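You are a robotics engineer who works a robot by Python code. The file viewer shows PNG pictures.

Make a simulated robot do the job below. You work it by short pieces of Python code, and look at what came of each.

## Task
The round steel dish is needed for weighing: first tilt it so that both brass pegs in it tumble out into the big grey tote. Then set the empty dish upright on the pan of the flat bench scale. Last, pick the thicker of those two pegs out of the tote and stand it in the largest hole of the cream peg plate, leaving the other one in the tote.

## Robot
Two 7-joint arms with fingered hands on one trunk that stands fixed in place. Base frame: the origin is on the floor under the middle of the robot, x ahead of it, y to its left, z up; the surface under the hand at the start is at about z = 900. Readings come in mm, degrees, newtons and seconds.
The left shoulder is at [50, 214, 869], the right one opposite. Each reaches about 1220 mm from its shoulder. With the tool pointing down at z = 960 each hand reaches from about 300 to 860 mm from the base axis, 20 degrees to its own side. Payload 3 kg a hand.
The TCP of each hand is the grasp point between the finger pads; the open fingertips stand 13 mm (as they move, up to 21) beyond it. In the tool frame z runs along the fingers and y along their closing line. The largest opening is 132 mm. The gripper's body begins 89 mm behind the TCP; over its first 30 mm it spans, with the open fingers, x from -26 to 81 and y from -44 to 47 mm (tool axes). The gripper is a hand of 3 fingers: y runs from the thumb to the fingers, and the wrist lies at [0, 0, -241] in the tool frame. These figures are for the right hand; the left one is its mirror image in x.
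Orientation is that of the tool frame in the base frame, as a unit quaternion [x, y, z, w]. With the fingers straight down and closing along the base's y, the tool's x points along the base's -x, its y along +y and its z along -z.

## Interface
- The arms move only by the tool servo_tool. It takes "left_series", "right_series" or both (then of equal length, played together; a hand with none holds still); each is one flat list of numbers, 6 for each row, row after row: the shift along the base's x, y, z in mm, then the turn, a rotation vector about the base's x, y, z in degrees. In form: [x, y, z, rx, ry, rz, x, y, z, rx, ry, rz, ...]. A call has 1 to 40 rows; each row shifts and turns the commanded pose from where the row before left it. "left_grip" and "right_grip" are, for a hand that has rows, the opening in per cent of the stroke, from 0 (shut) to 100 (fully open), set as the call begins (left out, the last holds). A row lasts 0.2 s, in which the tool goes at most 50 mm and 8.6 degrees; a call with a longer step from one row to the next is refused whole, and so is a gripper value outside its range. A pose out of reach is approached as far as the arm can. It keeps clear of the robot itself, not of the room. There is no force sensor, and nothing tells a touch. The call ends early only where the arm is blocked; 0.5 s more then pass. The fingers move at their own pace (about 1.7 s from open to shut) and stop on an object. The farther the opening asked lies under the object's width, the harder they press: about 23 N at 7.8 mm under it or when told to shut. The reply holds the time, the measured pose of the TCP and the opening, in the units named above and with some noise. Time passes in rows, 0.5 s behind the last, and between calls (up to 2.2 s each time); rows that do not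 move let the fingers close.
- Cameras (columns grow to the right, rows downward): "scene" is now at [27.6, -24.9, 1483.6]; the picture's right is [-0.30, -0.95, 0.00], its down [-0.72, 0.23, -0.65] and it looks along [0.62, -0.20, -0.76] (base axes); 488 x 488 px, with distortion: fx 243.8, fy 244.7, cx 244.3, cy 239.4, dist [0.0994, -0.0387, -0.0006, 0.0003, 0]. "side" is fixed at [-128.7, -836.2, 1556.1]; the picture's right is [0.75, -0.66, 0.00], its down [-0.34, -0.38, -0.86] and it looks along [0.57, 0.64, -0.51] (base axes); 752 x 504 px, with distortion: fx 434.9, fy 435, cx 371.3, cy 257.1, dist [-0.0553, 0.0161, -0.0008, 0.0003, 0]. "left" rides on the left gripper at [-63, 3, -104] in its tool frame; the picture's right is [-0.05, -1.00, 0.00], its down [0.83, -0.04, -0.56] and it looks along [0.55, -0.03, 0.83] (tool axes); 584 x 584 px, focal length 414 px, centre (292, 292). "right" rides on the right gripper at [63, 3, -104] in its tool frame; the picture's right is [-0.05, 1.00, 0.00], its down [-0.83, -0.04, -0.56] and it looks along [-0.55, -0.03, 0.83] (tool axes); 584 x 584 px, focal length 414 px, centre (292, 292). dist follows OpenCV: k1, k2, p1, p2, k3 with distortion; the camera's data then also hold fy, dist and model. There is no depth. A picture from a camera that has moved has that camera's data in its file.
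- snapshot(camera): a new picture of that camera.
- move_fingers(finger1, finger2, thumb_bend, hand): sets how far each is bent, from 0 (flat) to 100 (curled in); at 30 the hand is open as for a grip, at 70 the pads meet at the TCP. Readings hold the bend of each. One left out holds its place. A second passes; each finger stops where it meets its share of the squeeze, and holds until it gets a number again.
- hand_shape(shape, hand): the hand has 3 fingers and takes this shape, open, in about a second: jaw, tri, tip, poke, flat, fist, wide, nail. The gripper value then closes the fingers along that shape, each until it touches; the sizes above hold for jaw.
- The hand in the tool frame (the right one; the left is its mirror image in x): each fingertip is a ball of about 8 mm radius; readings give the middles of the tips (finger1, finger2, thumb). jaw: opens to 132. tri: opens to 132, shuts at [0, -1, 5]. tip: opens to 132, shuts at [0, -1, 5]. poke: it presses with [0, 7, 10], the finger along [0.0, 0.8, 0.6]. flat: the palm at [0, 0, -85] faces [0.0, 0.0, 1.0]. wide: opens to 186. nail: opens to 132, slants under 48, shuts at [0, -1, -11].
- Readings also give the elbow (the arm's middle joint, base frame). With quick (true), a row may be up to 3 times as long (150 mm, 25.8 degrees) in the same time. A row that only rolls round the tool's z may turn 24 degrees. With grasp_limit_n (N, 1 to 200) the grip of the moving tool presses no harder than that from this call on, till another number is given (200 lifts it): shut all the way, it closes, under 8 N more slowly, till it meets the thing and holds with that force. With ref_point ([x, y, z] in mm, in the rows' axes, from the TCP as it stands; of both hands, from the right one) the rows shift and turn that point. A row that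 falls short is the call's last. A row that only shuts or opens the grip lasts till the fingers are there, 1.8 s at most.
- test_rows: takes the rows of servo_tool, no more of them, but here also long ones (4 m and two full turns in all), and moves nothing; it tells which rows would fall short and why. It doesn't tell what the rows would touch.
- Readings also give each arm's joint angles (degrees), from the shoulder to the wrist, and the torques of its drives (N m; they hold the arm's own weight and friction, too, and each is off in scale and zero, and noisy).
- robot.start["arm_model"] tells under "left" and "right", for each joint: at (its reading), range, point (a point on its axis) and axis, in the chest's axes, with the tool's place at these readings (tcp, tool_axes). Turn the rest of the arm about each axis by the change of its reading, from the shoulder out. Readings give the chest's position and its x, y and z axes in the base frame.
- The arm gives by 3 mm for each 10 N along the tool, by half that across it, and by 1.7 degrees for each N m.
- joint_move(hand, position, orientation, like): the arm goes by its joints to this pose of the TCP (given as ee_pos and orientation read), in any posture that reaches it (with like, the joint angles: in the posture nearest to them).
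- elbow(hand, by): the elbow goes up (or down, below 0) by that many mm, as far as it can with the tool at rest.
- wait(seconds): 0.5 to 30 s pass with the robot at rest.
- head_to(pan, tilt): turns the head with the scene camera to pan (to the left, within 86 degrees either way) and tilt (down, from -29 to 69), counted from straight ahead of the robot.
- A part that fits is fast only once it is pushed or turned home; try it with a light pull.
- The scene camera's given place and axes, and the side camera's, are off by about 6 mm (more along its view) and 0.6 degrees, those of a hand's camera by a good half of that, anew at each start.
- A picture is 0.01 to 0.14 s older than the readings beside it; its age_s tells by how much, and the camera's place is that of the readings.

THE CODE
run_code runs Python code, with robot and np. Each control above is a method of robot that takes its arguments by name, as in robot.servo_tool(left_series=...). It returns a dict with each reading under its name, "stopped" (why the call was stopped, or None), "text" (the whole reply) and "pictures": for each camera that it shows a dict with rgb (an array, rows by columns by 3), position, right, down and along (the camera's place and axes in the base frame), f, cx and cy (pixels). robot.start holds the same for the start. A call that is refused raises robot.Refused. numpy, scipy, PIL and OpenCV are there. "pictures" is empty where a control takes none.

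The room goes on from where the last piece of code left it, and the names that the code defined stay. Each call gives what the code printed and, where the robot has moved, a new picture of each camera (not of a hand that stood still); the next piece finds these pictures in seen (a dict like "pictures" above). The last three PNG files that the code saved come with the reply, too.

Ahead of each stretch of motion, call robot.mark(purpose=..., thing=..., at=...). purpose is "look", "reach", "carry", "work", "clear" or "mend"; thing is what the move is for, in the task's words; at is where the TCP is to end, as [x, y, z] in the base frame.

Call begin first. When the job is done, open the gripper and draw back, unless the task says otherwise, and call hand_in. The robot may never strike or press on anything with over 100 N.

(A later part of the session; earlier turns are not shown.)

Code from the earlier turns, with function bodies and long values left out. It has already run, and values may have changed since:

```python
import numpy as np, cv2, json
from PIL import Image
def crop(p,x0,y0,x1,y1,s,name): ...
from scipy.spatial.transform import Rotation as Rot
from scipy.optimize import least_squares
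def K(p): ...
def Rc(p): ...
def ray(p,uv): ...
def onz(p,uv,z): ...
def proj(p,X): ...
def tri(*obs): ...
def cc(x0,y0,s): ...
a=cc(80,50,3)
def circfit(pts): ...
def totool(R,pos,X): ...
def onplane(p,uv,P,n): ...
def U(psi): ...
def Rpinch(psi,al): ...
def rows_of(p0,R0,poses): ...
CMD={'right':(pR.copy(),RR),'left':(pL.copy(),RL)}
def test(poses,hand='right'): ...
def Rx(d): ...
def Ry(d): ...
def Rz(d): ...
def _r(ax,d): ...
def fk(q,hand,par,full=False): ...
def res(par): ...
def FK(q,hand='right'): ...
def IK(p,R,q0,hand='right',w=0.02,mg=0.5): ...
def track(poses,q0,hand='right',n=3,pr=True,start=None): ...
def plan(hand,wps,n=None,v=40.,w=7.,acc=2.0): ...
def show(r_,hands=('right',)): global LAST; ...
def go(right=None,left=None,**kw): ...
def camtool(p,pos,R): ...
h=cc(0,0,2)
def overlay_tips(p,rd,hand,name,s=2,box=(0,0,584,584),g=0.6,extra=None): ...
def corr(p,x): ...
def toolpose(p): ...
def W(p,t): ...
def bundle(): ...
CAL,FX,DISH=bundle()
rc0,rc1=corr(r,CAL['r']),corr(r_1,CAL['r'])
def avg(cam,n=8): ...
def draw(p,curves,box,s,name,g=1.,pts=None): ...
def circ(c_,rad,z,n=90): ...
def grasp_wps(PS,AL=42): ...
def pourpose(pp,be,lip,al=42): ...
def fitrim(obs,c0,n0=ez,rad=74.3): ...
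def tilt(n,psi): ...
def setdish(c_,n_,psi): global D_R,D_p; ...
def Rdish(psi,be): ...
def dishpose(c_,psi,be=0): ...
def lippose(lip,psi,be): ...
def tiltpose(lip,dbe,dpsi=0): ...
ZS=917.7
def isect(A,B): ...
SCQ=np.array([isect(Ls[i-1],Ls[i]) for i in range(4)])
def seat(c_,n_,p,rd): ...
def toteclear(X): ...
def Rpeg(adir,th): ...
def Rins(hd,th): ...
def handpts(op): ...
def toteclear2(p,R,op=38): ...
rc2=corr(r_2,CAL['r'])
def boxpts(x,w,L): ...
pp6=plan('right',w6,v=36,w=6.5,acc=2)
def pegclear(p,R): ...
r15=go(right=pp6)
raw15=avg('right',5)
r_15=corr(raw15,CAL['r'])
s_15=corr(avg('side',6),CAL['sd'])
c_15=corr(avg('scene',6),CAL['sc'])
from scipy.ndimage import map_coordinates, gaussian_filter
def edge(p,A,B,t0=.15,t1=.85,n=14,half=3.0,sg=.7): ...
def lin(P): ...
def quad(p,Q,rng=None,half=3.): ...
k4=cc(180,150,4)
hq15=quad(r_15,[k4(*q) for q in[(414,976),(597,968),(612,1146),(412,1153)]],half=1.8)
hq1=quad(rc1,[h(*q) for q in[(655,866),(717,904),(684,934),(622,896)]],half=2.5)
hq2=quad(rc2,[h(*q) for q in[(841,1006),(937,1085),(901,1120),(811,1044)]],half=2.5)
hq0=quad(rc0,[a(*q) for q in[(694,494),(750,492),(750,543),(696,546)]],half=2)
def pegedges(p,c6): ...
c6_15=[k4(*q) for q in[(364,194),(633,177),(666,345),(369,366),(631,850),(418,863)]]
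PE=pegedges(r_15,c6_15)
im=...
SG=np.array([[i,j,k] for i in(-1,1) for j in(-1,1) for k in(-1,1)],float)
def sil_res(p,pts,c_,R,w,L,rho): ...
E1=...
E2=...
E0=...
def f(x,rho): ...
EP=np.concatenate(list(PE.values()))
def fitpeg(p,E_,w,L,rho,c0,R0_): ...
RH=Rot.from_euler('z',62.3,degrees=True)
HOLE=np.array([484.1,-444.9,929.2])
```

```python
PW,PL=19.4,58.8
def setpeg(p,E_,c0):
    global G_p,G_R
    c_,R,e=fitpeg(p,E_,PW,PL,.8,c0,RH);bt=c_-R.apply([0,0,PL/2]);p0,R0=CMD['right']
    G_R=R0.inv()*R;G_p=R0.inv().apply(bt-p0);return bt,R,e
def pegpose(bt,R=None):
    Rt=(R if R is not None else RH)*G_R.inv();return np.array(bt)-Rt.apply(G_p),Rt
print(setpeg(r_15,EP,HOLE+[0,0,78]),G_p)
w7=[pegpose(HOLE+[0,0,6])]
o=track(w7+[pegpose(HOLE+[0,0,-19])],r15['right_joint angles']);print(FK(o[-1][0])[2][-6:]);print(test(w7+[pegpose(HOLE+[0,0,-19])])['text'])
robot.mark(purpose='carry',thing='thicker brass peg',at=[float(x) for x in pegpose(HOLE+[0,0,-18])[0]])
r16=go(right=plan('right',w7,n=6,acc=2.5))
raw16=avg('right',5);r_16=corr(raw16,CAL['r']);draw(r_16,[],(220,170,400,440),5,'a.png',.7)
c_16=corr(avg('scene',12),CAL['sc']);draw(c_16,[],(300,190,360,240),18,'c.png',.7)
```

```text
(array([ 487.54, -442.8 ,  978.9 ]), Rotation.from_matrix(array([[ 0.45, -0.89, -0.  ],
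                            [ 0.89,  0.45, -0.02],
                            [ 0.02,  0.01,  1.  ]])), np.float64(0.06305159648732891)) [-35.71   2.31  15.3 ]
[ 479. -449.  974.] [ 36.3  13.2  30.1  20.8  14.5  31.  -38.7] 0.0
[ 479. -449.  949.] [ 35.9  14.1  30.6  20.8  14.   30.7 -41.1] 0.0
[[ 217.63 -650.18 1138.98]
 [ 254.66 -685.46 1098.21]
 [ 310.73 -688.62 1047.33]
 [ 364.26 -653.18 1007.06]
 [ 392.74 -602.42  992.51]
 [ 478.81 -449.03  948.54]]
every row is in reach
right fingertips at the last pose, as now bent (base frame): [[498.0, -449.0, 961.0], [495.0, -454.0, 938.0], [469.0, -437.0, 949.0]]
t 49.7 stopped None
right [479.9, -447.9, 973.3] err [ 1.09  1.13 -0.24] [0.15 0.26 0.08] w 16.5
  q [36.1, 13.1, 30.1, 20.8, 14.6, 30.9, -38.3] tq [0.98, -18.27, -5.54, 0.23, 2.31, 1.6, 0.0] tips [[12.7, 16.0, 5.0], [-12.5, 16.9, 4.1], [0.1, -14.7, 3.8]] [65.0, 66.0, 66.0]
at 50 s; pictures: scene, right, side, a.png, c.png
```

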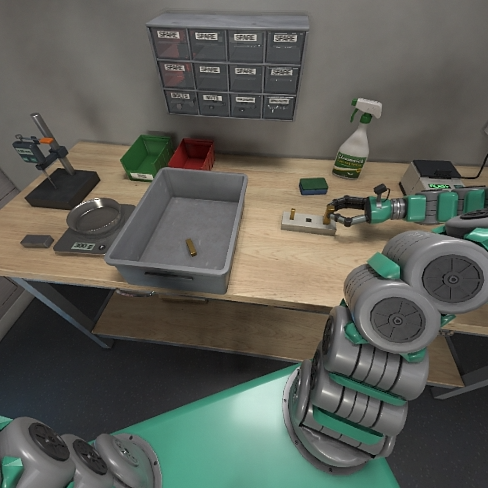

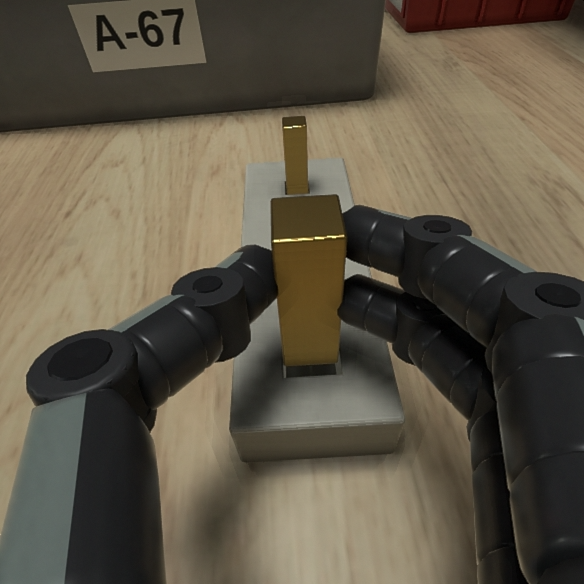

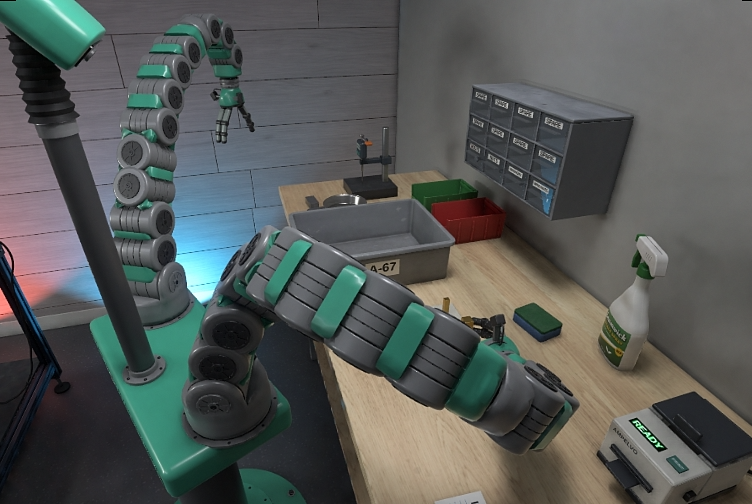

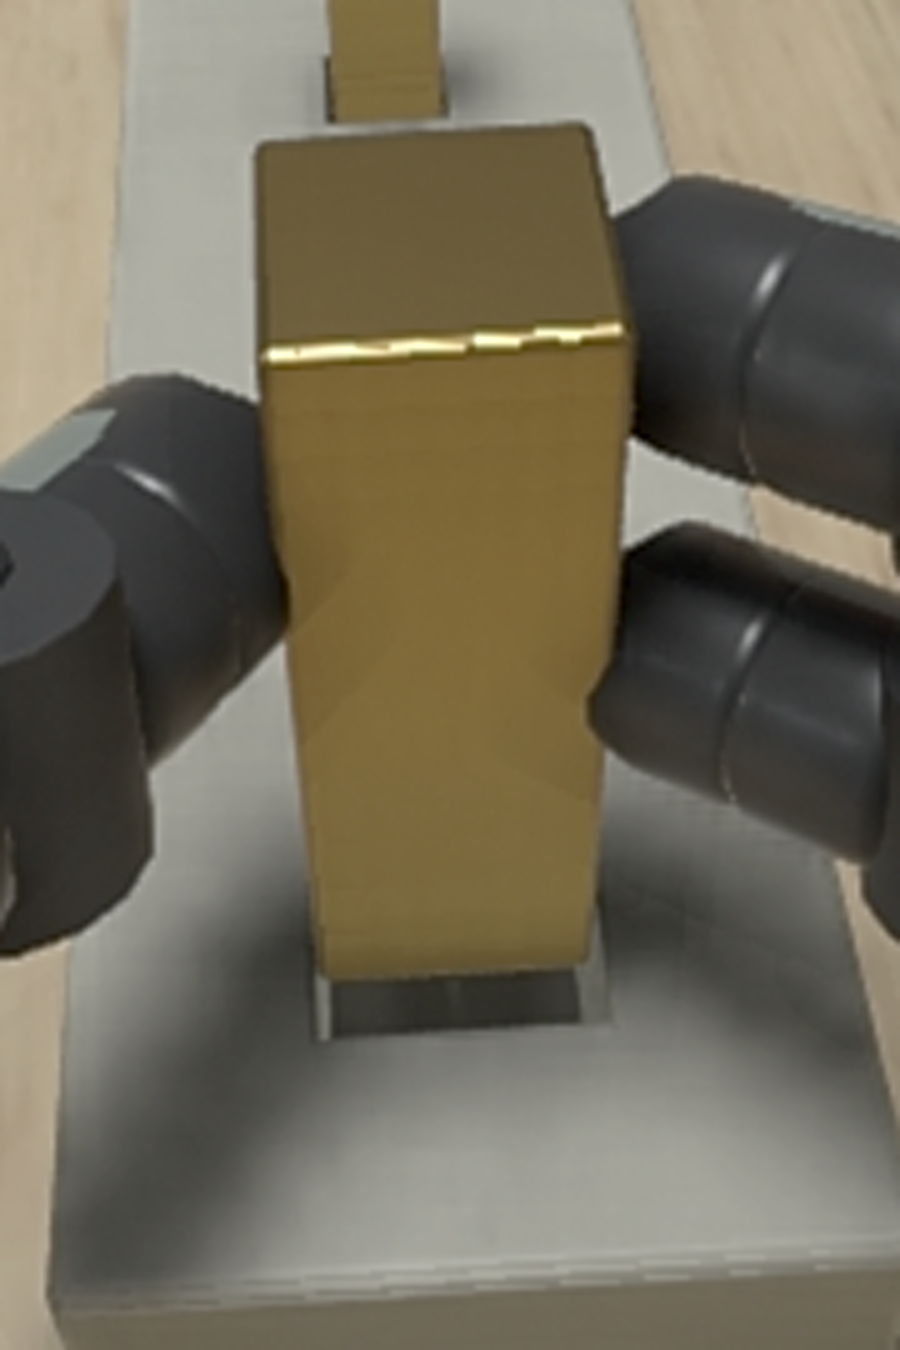

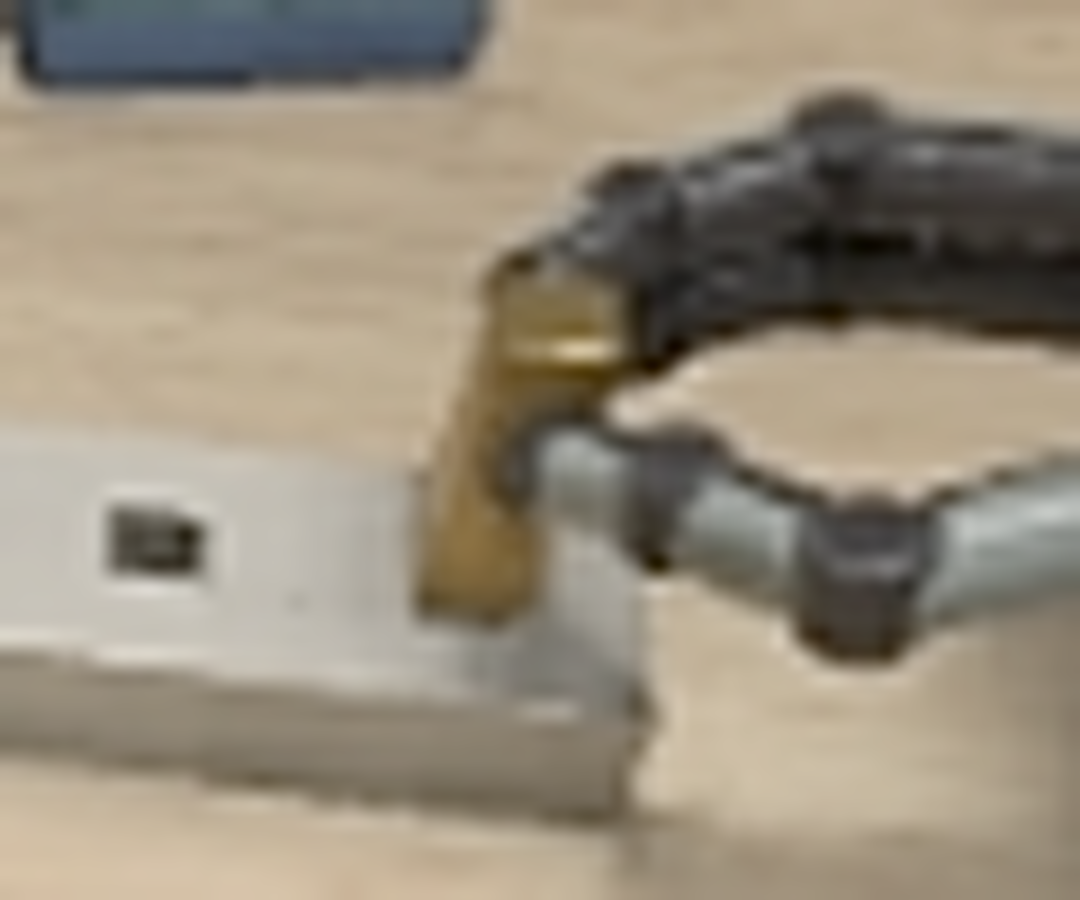

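```python
k5=cc(220,170,5)
PE16=pegedges(r_16,c6_15);PE16['l']=edge(r_16,c6_15[3],c6_15[5],.52,.8);PE16['r']=edge(r_16,c6_15[2],c6_15[4],.72,.84,8);EP16=np.concatenate(list(PE16.values()))
near=edge(r_16,k5(332,1040),k5(580,1024),.05,.95,half=2)
hl=edge(r_16,k5(312,985),k5(314,1035),.1,.9,5,half=1.3);hr=edge(r_16,k5(605,965),k5(613,1018),.1,.9,5,half=1.3)
def inhole(P):return RH.inv().apply(np.array([onz(r_16,q,HOLE[2]) for q in P])-HOLE)
print('near edge x',inhole(near)[:,0].mean(),'left y',inhole(hl)[:,1].mean(),'right y',inhole(hr)[:,1].mean())
for w_ in(19.0,19.4,19.8):
    L_=w_*3.031
    for nm,p,E_,z_ in(('15',r_15,EP,78),('16',r_16,EP16,35)):
        c_,R,e=fitpeg(p,E_,w_,L_,.8,HOLE+[0,0,z_],RH)
        print(w_,nm,RH.inv().apply(c_-R.apply([0,0,L_/2])-HOLE),(RH.inv()*R).as_rotvec(degrees=True),round(e,2))
# scene camera: compare rendered masks with the pictures
def boxmask(p,V,box,ss=8):
    x0,y0,x1,y1=box;uv=(proj(p,V)-[x0,y0]+.5)*ss-.5
    m=np.zeros(((y1-y0)*ss,(x1-x0)*ss),np.uint8);cv2.fillConvexPoly(m,cv2.convexHull(np.round(uv*16).astype(np.int32)),255,cv2.LINE_8,4)
    return cv2.resize(m.astype(float)/255,(x1-x0,y1-y0),interpolation=cv2.INTER_AREA)
HQ=HOLE+RH.apply(np.array([[1,1,0],[1,-1,0],[-1,-1,0],[-1,1,0]])*10.65)
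box=(320,216,334,229);g=c_15['rgb'][216:229,320:334].astype(float).mean(2)
def f(x):
    q=dict(c_15);q['cx']+=x[0];q['cy']+=x[1];m=gaussian_filter(boxmask(q,HQ,box,32),x[4]);return (x[2]*(1-m)+x[3]*m-g).ravel()
s=least_squares(f,[0.01,0.01,180,60,.5],diff_step=None,x_scale=[.1,.1,5,5,.1],jac=lambda x:np.array([(f(x+d)-f(x-d))/(2*d.sum()) for d in np.diag([.1,.1,1,1,.05])]).T);print('scene offset',s.x,np.std(s.fun))
SOFF=s.x[:2]
def sco(p):q=dict(p);q['cx']+=SOFF[0];q['cy']+=SOFF[1];return q
def boxlines(c_,R,w,L):
    V=c_+R.apply(SG*[w/2,w/2,L/2]);o=[]
    for i in range(8):
        for j in range(i):
            if np.abs(SG[i]-SG[j]).sum()==2:o+=list(np.linspace(V[i],V[j],14))
    return np.array(o)
for nm,p,E_,z_,cs_,fn in(('15',r_15,EP,78,c_15,'a.png'),('16',r_16,EP16,35,c_16,'b.png')):
    c_,R,e=fitpeg(p,E_,PW,PL,.8,HOLE+[0,0,z_],RH)
    draw(sco(cs_),[boxlines(c_,R,PW,PL),np.concatenate([np.linspace(HQ[i-1],HQ[i],12) for i in range(4)])],(312,188,348,230),26,fn)
```

```text
near edge x -10.414399477440176 left y 11.00800439483583 right y -10.670319231943862
19.0 15 [ 1.55 -2.04 52.31] [ 0.42 -1.04  1.2 ] 0.06
19.0 16 [-1.49  0.88  8.01] [ 0.28  0.26 -0.09] 0.07
19.4 15 [ 3.46 -2.08 49.69] [ 0.42 -1.04  1.19] 0.06
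19.4 16 [0.37 0.78 5.36] [ 0.28  0.26 -0.09] 0.07
19.8 15 [ 5.37 -2.12 47.08] [ 0.42 -1.05  1.19] 0.06
19.8 16 [2.22 0.69 2.71] [ 0.28  0.25 -0.09] 0.07
scene offset [ -0.42   0.29 138.55  46.15   0.43] 16.39427670991942
at 50 s; pictures: a.png, b.png
```

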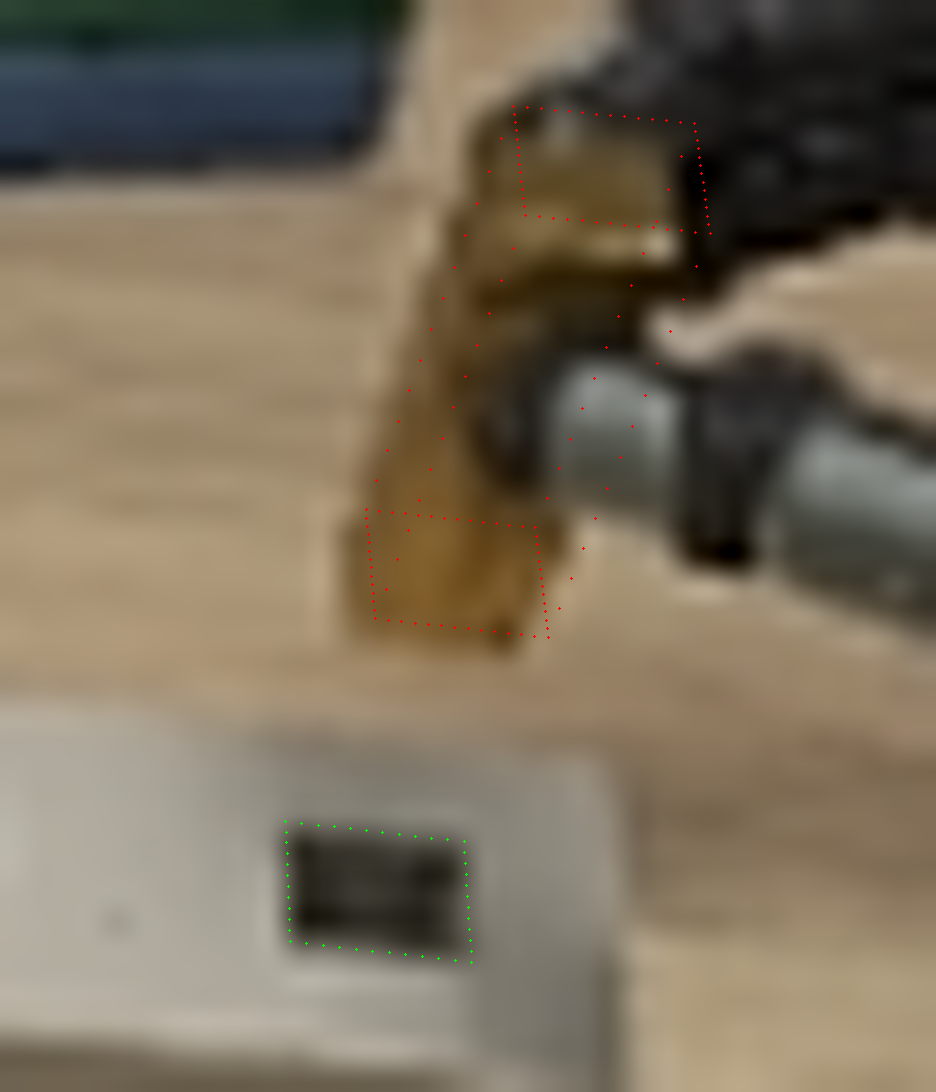

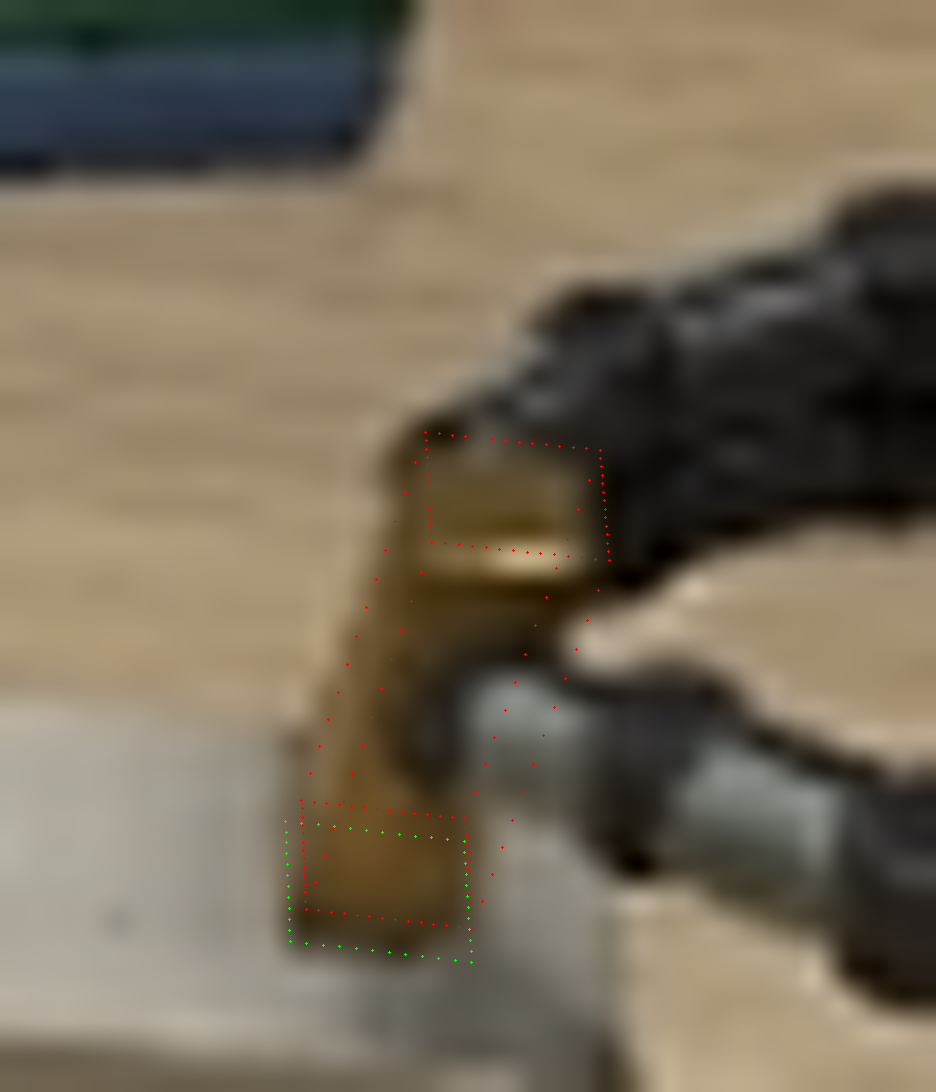

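```python
k26=cc(312,188,26)
hs=quad(c_15,[k26(*q) for q in[(288,826),(466,843),(470,958),(291,940)]],rng=[(.3,.7)]*4,half=1.8)
hc=hs.mean(0)-proj(c_15,HQ).mean(0);print('hole offset by edges',hc,SOFF, hs-proj(sco(c_15),HQ)[[0,3,2,1]],proj(sco(c_15),HQ))
ES15={'l':edge(c_15,k26(455,215),k26(350,500),.1,.9,10,half=1.8),'l2':edge(c_15,k26(342,530),k26(346,620),.2,.8,4,half=1.8),'b':edge(c_15,k26(360,640),k26(510,658),.15,.85,6,half=1.8),'r':edge(c_15,k26(570,535),k26(522,645),.25,.75,6,half=1.8)}
ES16={'l':edge(c_16,k26(385,490),k26(305,700),.1,.9,10,half=1.8)}
for w_ in(19.4,19.6,19.8,20.0):
    L_=w_*3.031
    c_,R,e=fitpeg(r_15,EP,w_,L_,.8,HOLE+[0,0,78],RH);c2_,R2,e=fitpeg(r_16,EP16,w_,L_,.8,HOLE+[0,0,35],RH)
    print(w_,{k:sil_res(sco(c_15),v,c_,R,w_,L_,.8).mean().round(2) for k,v in ES15.items()},{k:sil_res(sco(c_16),v,c2_,R2,w_,L_,.8).mean().round(2) for k,v in ES16.items()})
for nm,p,E_,z_,cs_,fn in(('15',r_15,EP,78,c_15,'a.png'),('16',r_16,EP16,35,c_16,'b.png')):
    c_,R,e=fitpeg(p,E_,19.8,60,.8,HOLE+[0,0,z_],RH)
    draw(sco(cs_),[boxlines(c_,R,19.8,60),np.concatenate([np.linspace(HQ[i-1],HQ[i],12) for i in range(4)])],(312,188,348,230),26,fn)
```

```text
hole offset by edges [-0.58  0.42] [-0.42  0.29] [[-0.4  -4.39]
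 [-0.4  -4.42]
 [ 0.05  4.64]
 [ 0.12  4.7 ]] [[322.67 223.71]
 [322.49 219.09]
 [329.35 219.88]
 [329.65 224.52]]
19.4 {'l': np.float64(0.63), 'l2': np.float64(1.16), 'b': np.float64(1.09), 'r': np.float64(-0.66)} {'l': np.float64(0.47)}
19.6 {'l': np.float64(0.27), 'l2': np.float64(0.67), 'b': np.float64(0.74), 'r': np.float64(-0.41)} {'l': np.float64(0.12)}
19.8 {'l': np.float64(-0.08), 'l2': np.float64(0.18), 'b': np.float64(0.39), 'r': np.float64(-0.14)} {'l': np.float64(-0.23)}
20.0 {'l': np.float64(-0.44), 'l2': np.float64(-0.3), 'b': np.float64(0.05), 'r': np.float64(0.13)} {'l': np.float64(-0.58)}
at 50 s; pictures: a.png, b.png
```

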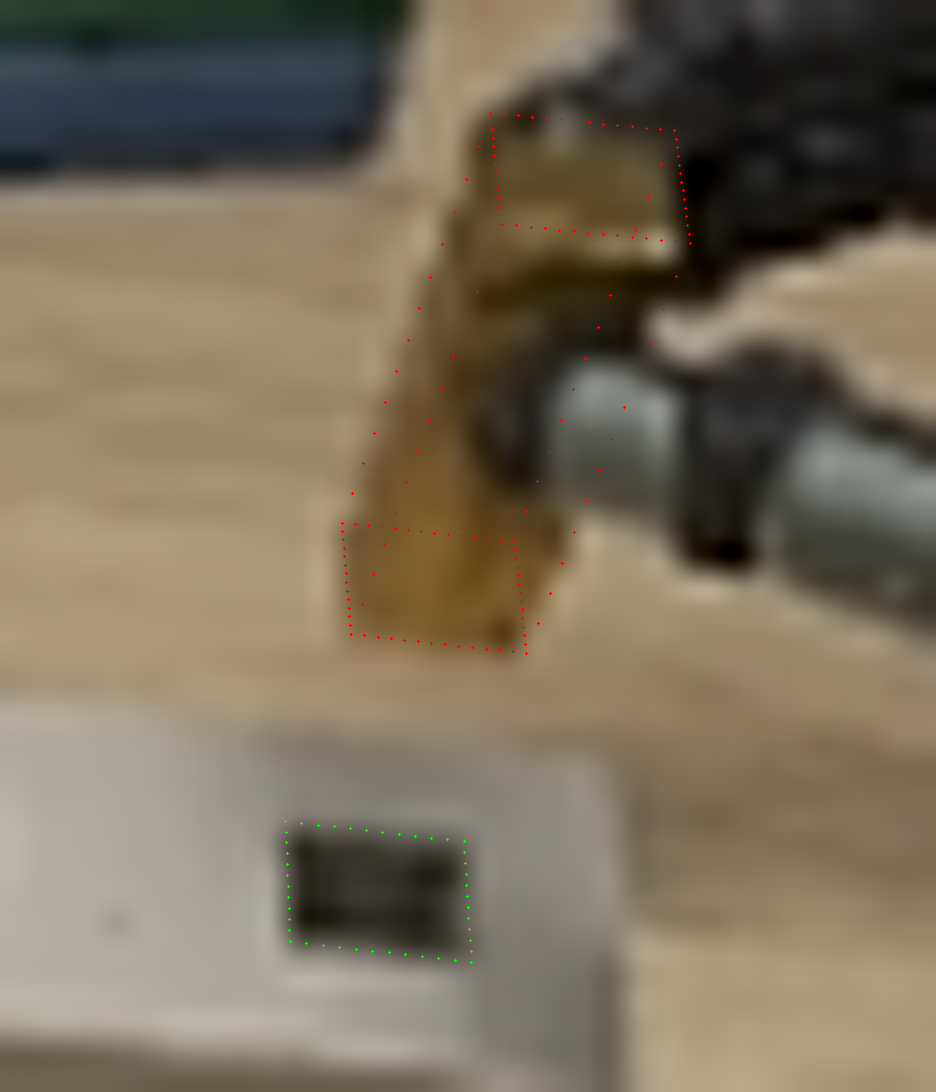

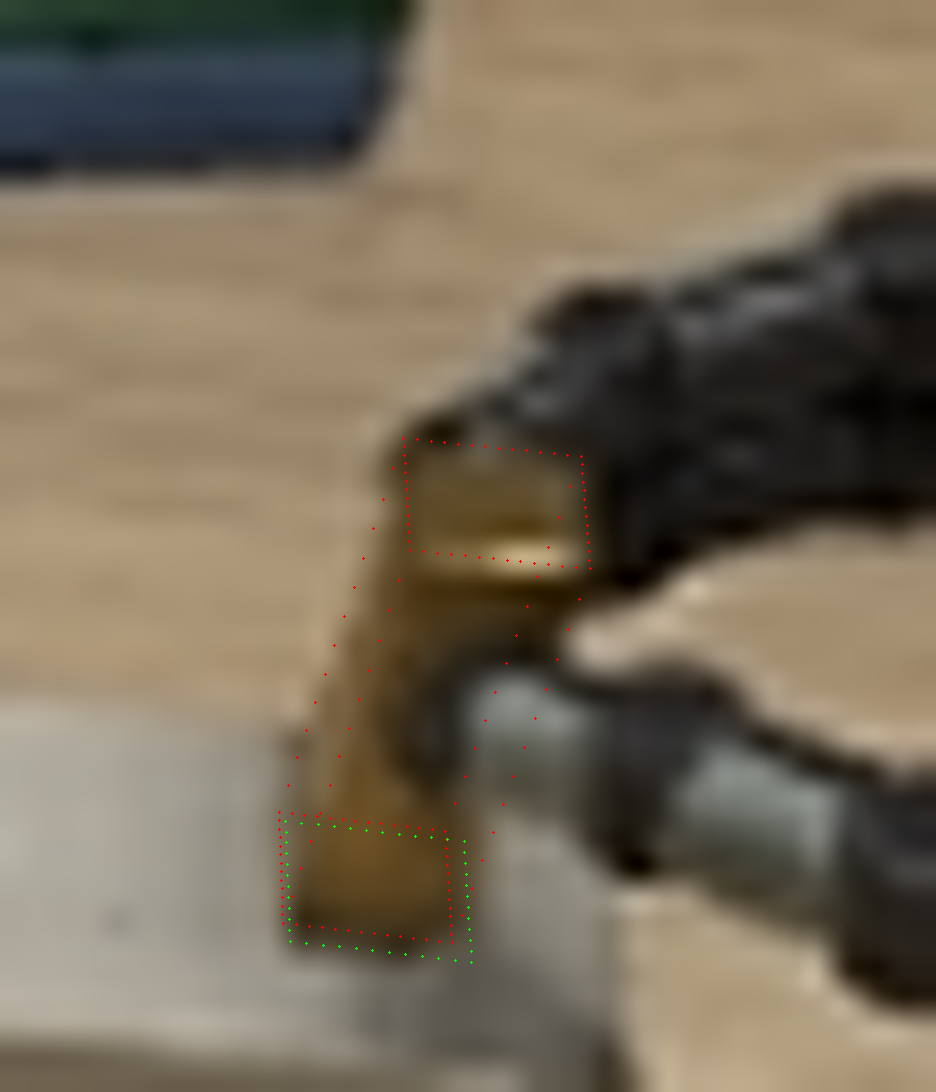

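```python
PW,PL=19.76,59.9
p0,R0=CMD['right'];d=RH.apply([-1.75,-0.55,-0.8])
r17=go(right=[(p0+d*.6,R0),(p0+d,R0)])
def measure(n=5):
    raw=avg('right',n);p=corr(raw,CAL['r'])
    PE_=pegedges(p,c6_15);PE_['l']=edge(p,c6_15[3],c6_15[5],.52,.8);PE_['r']=edge(p,c6_15[2],c6_15[4],.72,.84,8)
    PE_['bot']=edge(p,c6_15[5],c6_15[4],half=1.5)
    c_,R,e=fitpeg(p,np.concatenate(list(PE_.values())),PW,PL,.8,CMD['right'][0]+[4,5,-10],RH)
    print('peg foot',RH.inv().apply(c_-R.apply([0,0,PL/2])-HOLE),(RH.inv()*R).as_rotvec(degrees=True),round(e,2))
    Hq=proj(p,HQ);f_=lambda P:RH.inv().apply(np.array([onz(p,q,HOLE[2]) for q in P])-HOLE)
    print('hole near',f_(edge(p,Hq[3],Hq[2],.15,.85,half=2.5))[:,0].mean(),'l',f_(edge(p,Hq[3],Hq[0],.03,.15,5,half=1.5))[:,1].mean(),'r',f_(edge(p,Hq[2],Hq[1],.03,.15,5,half=1.5))[:,1].mean())
    return p
r_17=measure();draw(r_17,[HQ],(260,320,360,400),11,'a.png',.7)
c_17=corr(avg('scene',12),CAL['sc']);draw(sco(c_17),[HQ],(312,188,348,230),26,'b.png')
```

```text
t 50.3 stopped None
right [480.4, -449.1, 975.0] err [1.91 1.74 2.26] [0.15 0.26 0.08] w 16.5
  q [36.2, 13.2, 30.1, 20.7, 14.6, 31.0, -38.3] tq [0.02, -18.37, -5.43, 1.05, 2.37, 1.38, -0.02] tips [[12.7, 16.0, 5.0], [-12.5, 16.9, 4.1], [0.1, -14.7, 3.8]] [65.0, 66.0, 66.0]
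peg foot [-0.38  1.11  2.01] [0.25 0.28 0.02] 0.08
hole near -11.35877305895922 l 10.644596171812632 r -10.237839013588761
at 50 s; pictures: scene, side, a.png, b.png
```

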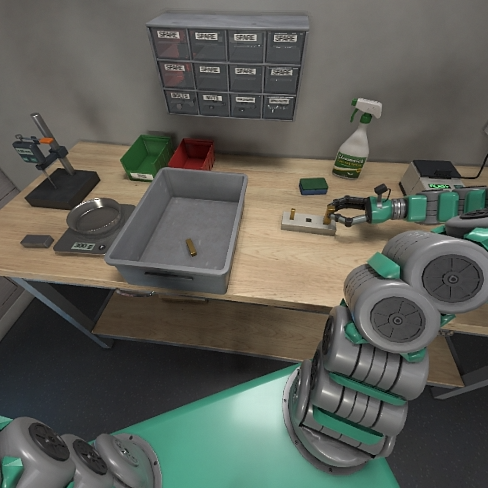

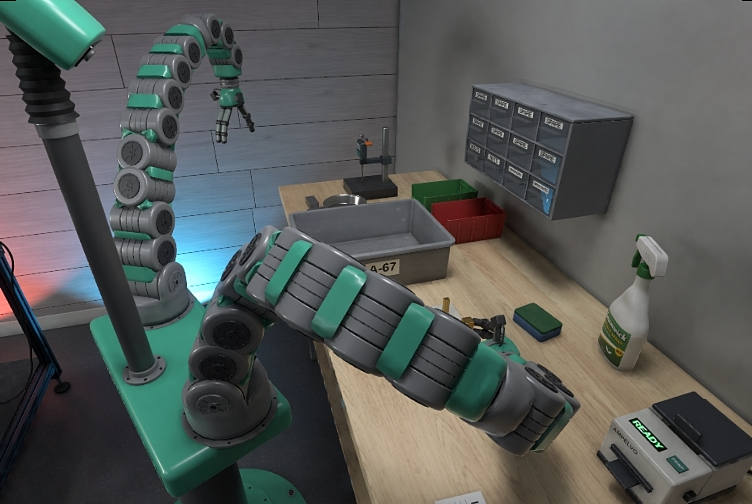

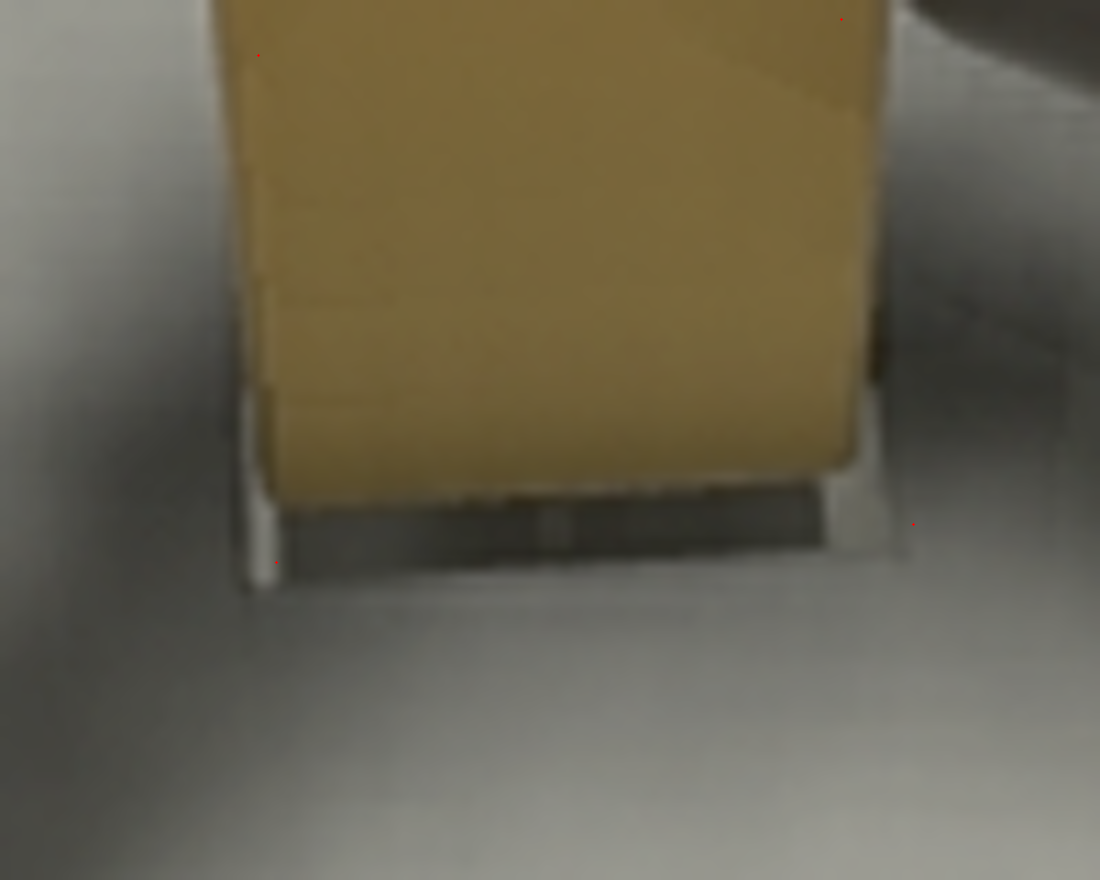

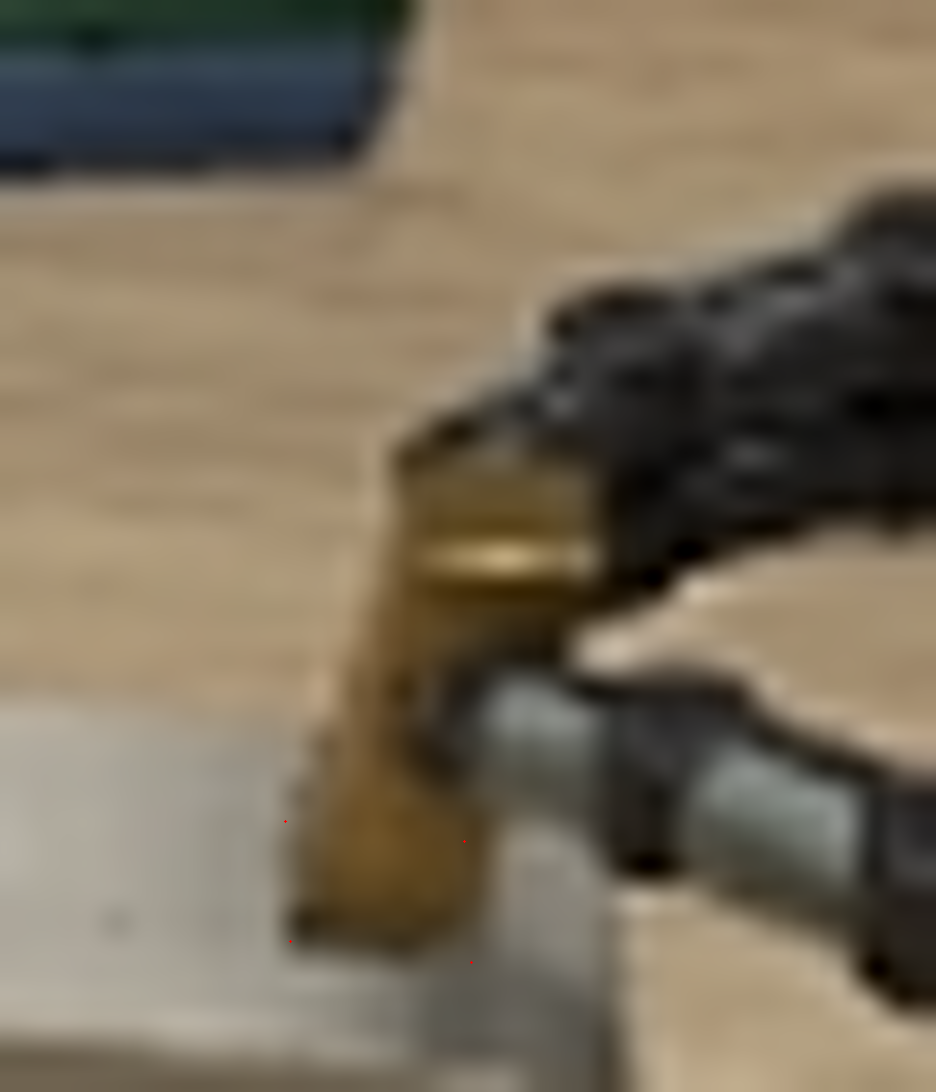

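```python
p0,R0=CMD['right'];d0=RH.apply([-0.25,-0.2,0])
r18=go(right=[(p0+d0+[0,0,-z],R0) for z in(1.5,3.5,5.5,7.5)])
r_18=corr(avg('right',4),CAL['r']);draw(r_18,[],(220,170,400,440),5,'a.png',.7)
PE_=pegedges(r_18,c6_15)
print({k:(PE_[k].mean(0)-PE16[k].mean(0)).round(2) for k in('far','tl','tr','r2')})
```

```text
t 51.6 stopped None
right [479.4, -450.1, 967.9] err [0.85 1.05 2.66] [ 0.1   0.31 -0.1 ] w 16.5
  q [36.0, 13.4, 30.3, 20.7, 14.3, 31.0, -39.0] tq [0.44, -17.78, -5.62, 0.59, 2.29, 1.4, -0.09] tips [[12.7, 16.0, 5.0], [-12.5, 16.9, 4.1], [0.1, -14.7, 3.8]] [65.0, 66.0, 66.0]
{'far': array([-0.  , -0.04]), 'tl': array([-0.23,  0.01]), 'tr': array([-0.09,  0.02]), 'r2': array([-0.23, -0.02])}
at 52 s; pictures: scene, right, side, a.png
```

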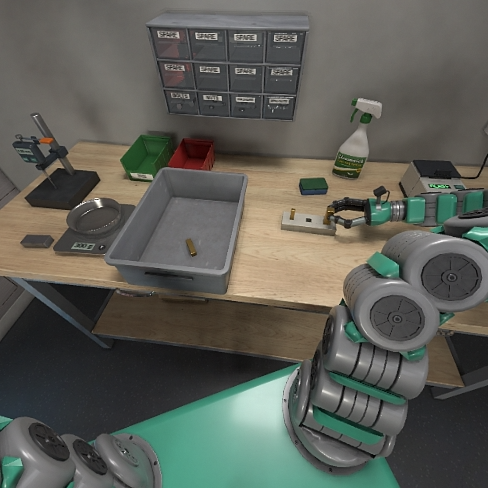

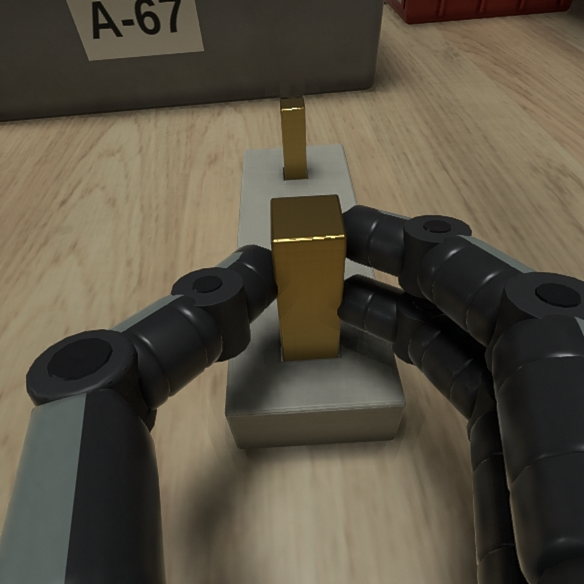

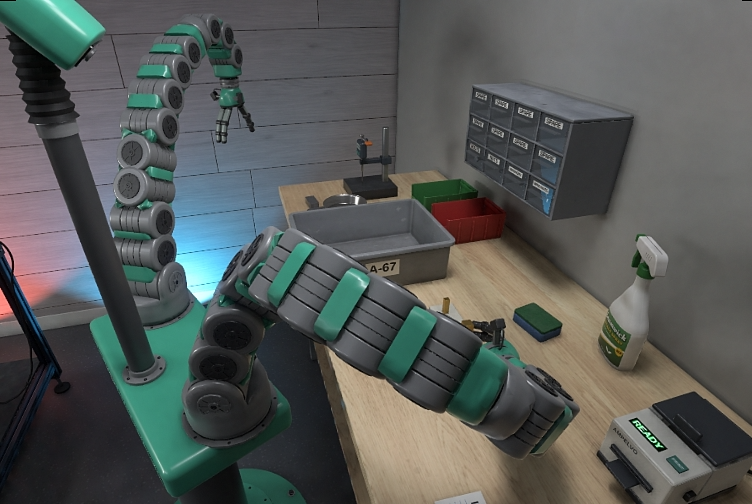

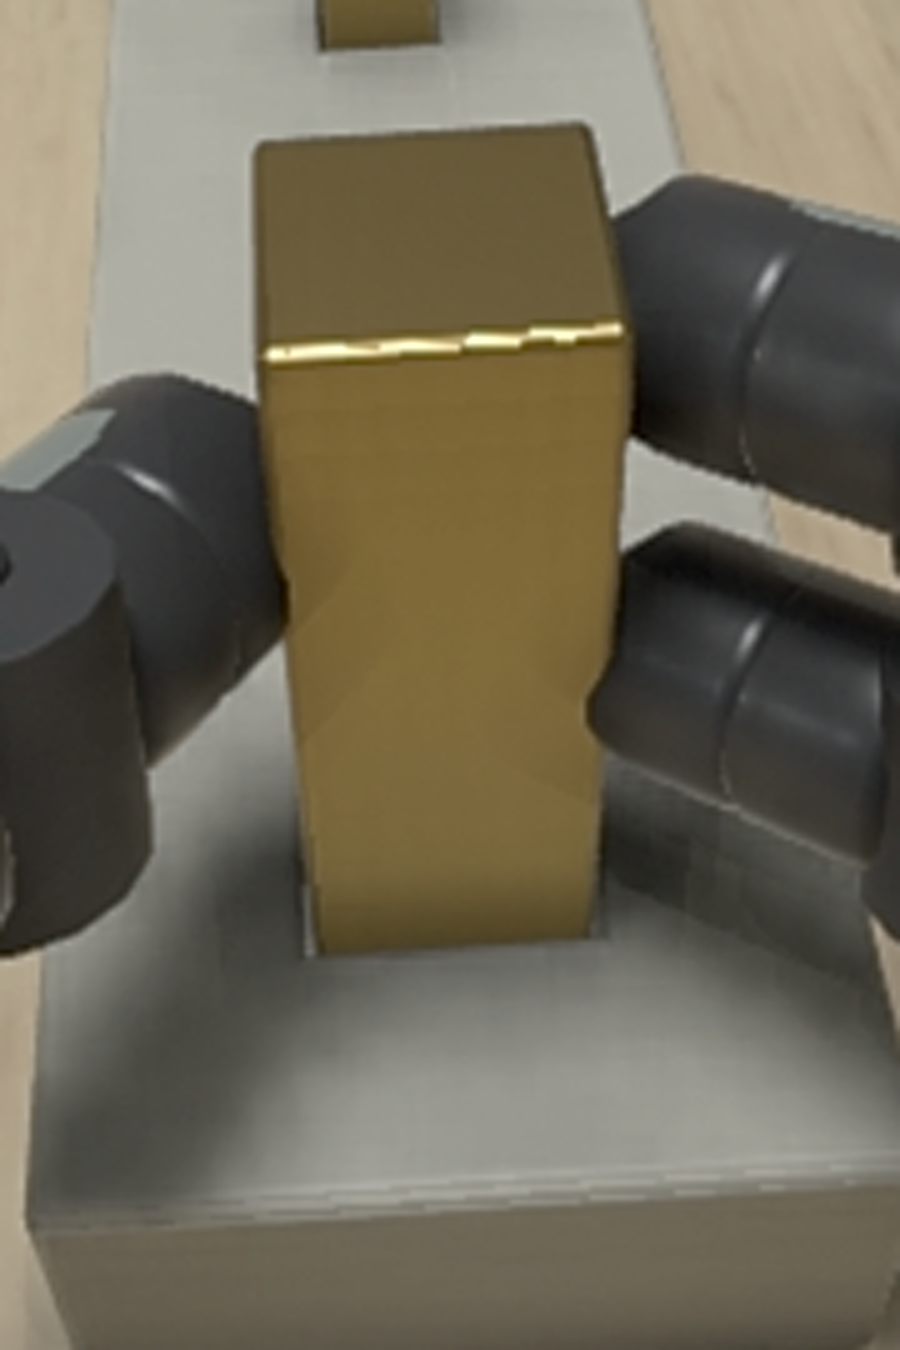

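```python
p0,R0=CMD['right']
r19=go(right=[(p0+[0,0,-z],R0) for z in(3,7,11,14)])
r_19=corr(avg('right',4),CAL['r']);draw(r_19,[],(200,150,440,420),4,'a.png',.7)
PE_=pegedges(r_19,c6_15)
print({k:(PE_[k].mean(0)-PE16[k].mean(0)).round(2) for k in('far','tl','tr','r2')})
```

```text
t 52.8 stopped None
right [480.5, -448.9, 953.1] err [1.95 2.25 1.86] [ 0.06 -0.09  0.01] w 16.5
  q [38.8, 14.3, 27.8, 21.3, 17.8, 30.6, -42.8] tq [0.2, -18.51, -4.48, 0.61, 2.09, 1.7, -0.08] tips [[12.7, 16.0, 5.0], [-12.5, 16.9, 4.1], [0.1, -14.7, 3.8]] [65.0, 66.0, 66.0]
{'far': array([-0.  , -0.05]), 'tl': array([-0.22,  0.01]), 'tr': array([-0.09,  0.02]), 'r2': array([-0.2 , -0.01])}
at 53 s; pictures: scene, right, side, a.png
```

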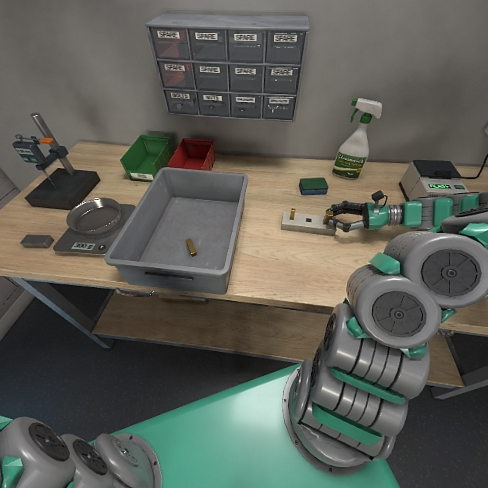

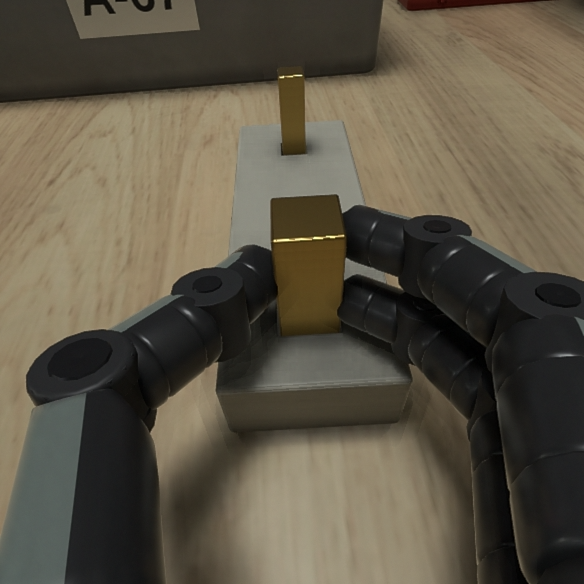

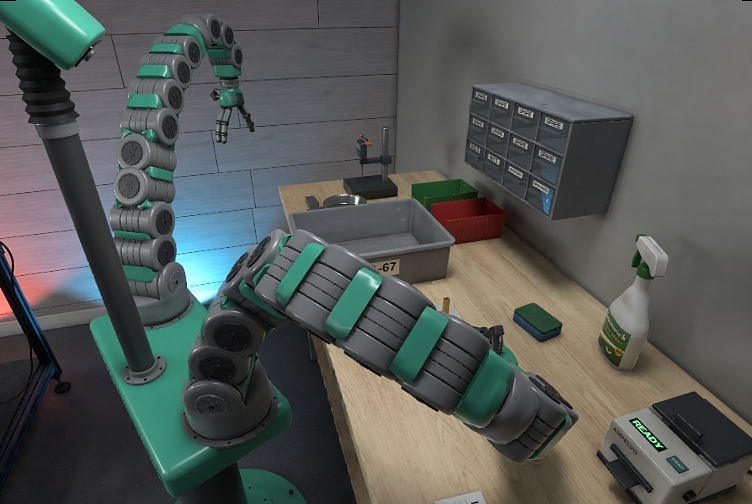

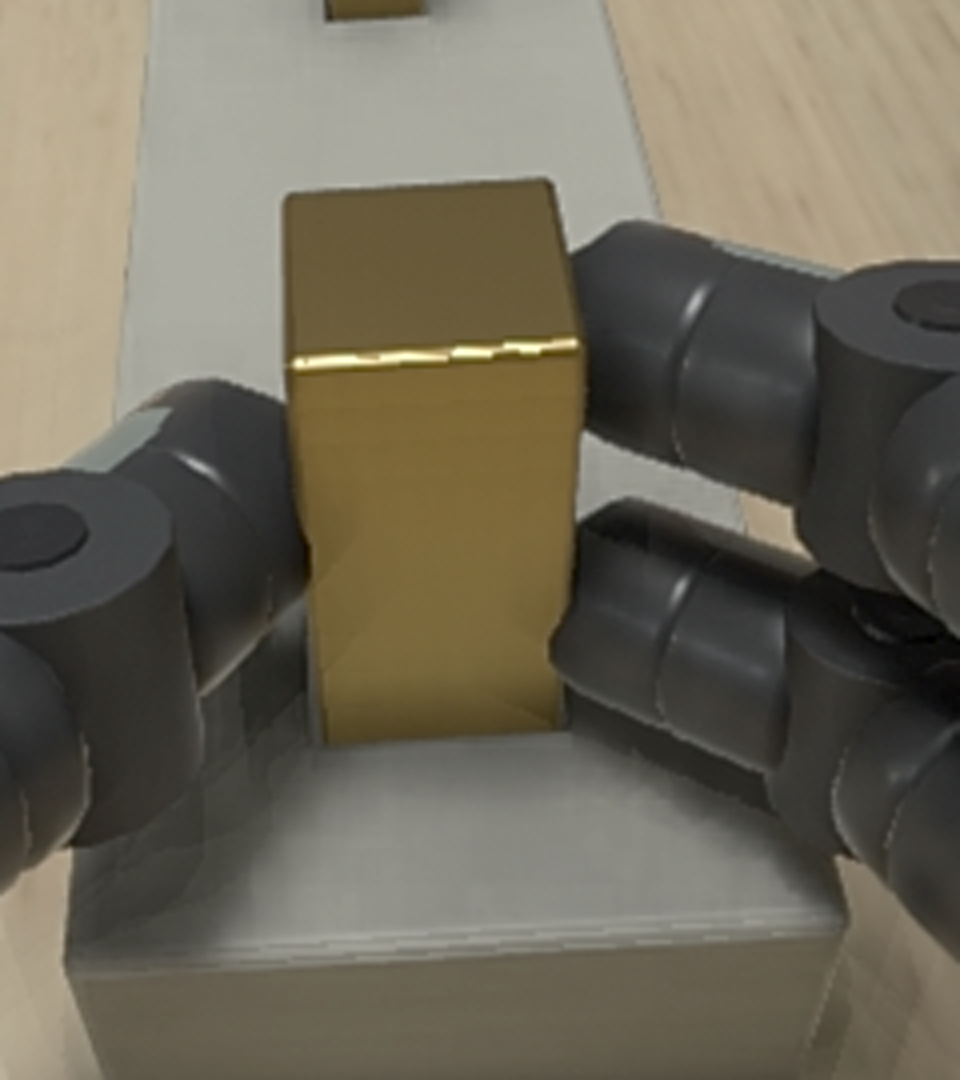

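```python
p0,R0=CMD['right'];pe=p0+[0,0,120]-30*U(62)
pp8=[(p0,R0)]*3+plan('right',[(p0+[0,0,35]-14*U(62),R0),(pe,Rins(62,24))],v=30,w=5,acc=2)
T=test(pp8);print(len(pp8),T['text'].split('\n')[0])
if 'every row' in T['text']:
    robot.mark(purpose='clear',thing='thicker brass peg',at=[float(x) for x in pe])
    r20=go(right=pp8,right_grip=100)
    r_20=corr(avg('right',4),CAL['r'])
    draw(r_20,[boxlines(HOLE+[0,0,-22+30],RH,19.8,60)],(200,220,420,520),4,'a.png',.7)
    c_20=corr(avg('scene',6),CAL['sc']);draw(c_20,[],(0,130,400,310),3,'b.png')
    l_20=corr(avg('left',3),CAL['l']);draw(l_20,[np.c_[SCQ,[ZS]*4]],(200,300,460,500),4,'c.png',.7)
```

```text
10 every row is in reach
t 57.0 stopped None
right [466.1, -477.4, 1073.6] err [1.64 0.24 2.36] [-0.13 -0.13 -0.3 ] w 132.0
  q [40.4, 10.2, 22.4, 19.0, 18.9, 33.6, -28.4] tq [-0.04, -15.26, -5.31, -0.93, 1.94, 0.22, -0.13] tips [[12.5, 73.4, 6.2], [-11.9, 73.7, 6.4], [0.7, -75.0, 4.4]] [30.0, 30.0, 30.0]
at 57 s; pictures: scene, right, side, a.png, b.png, c.png
```

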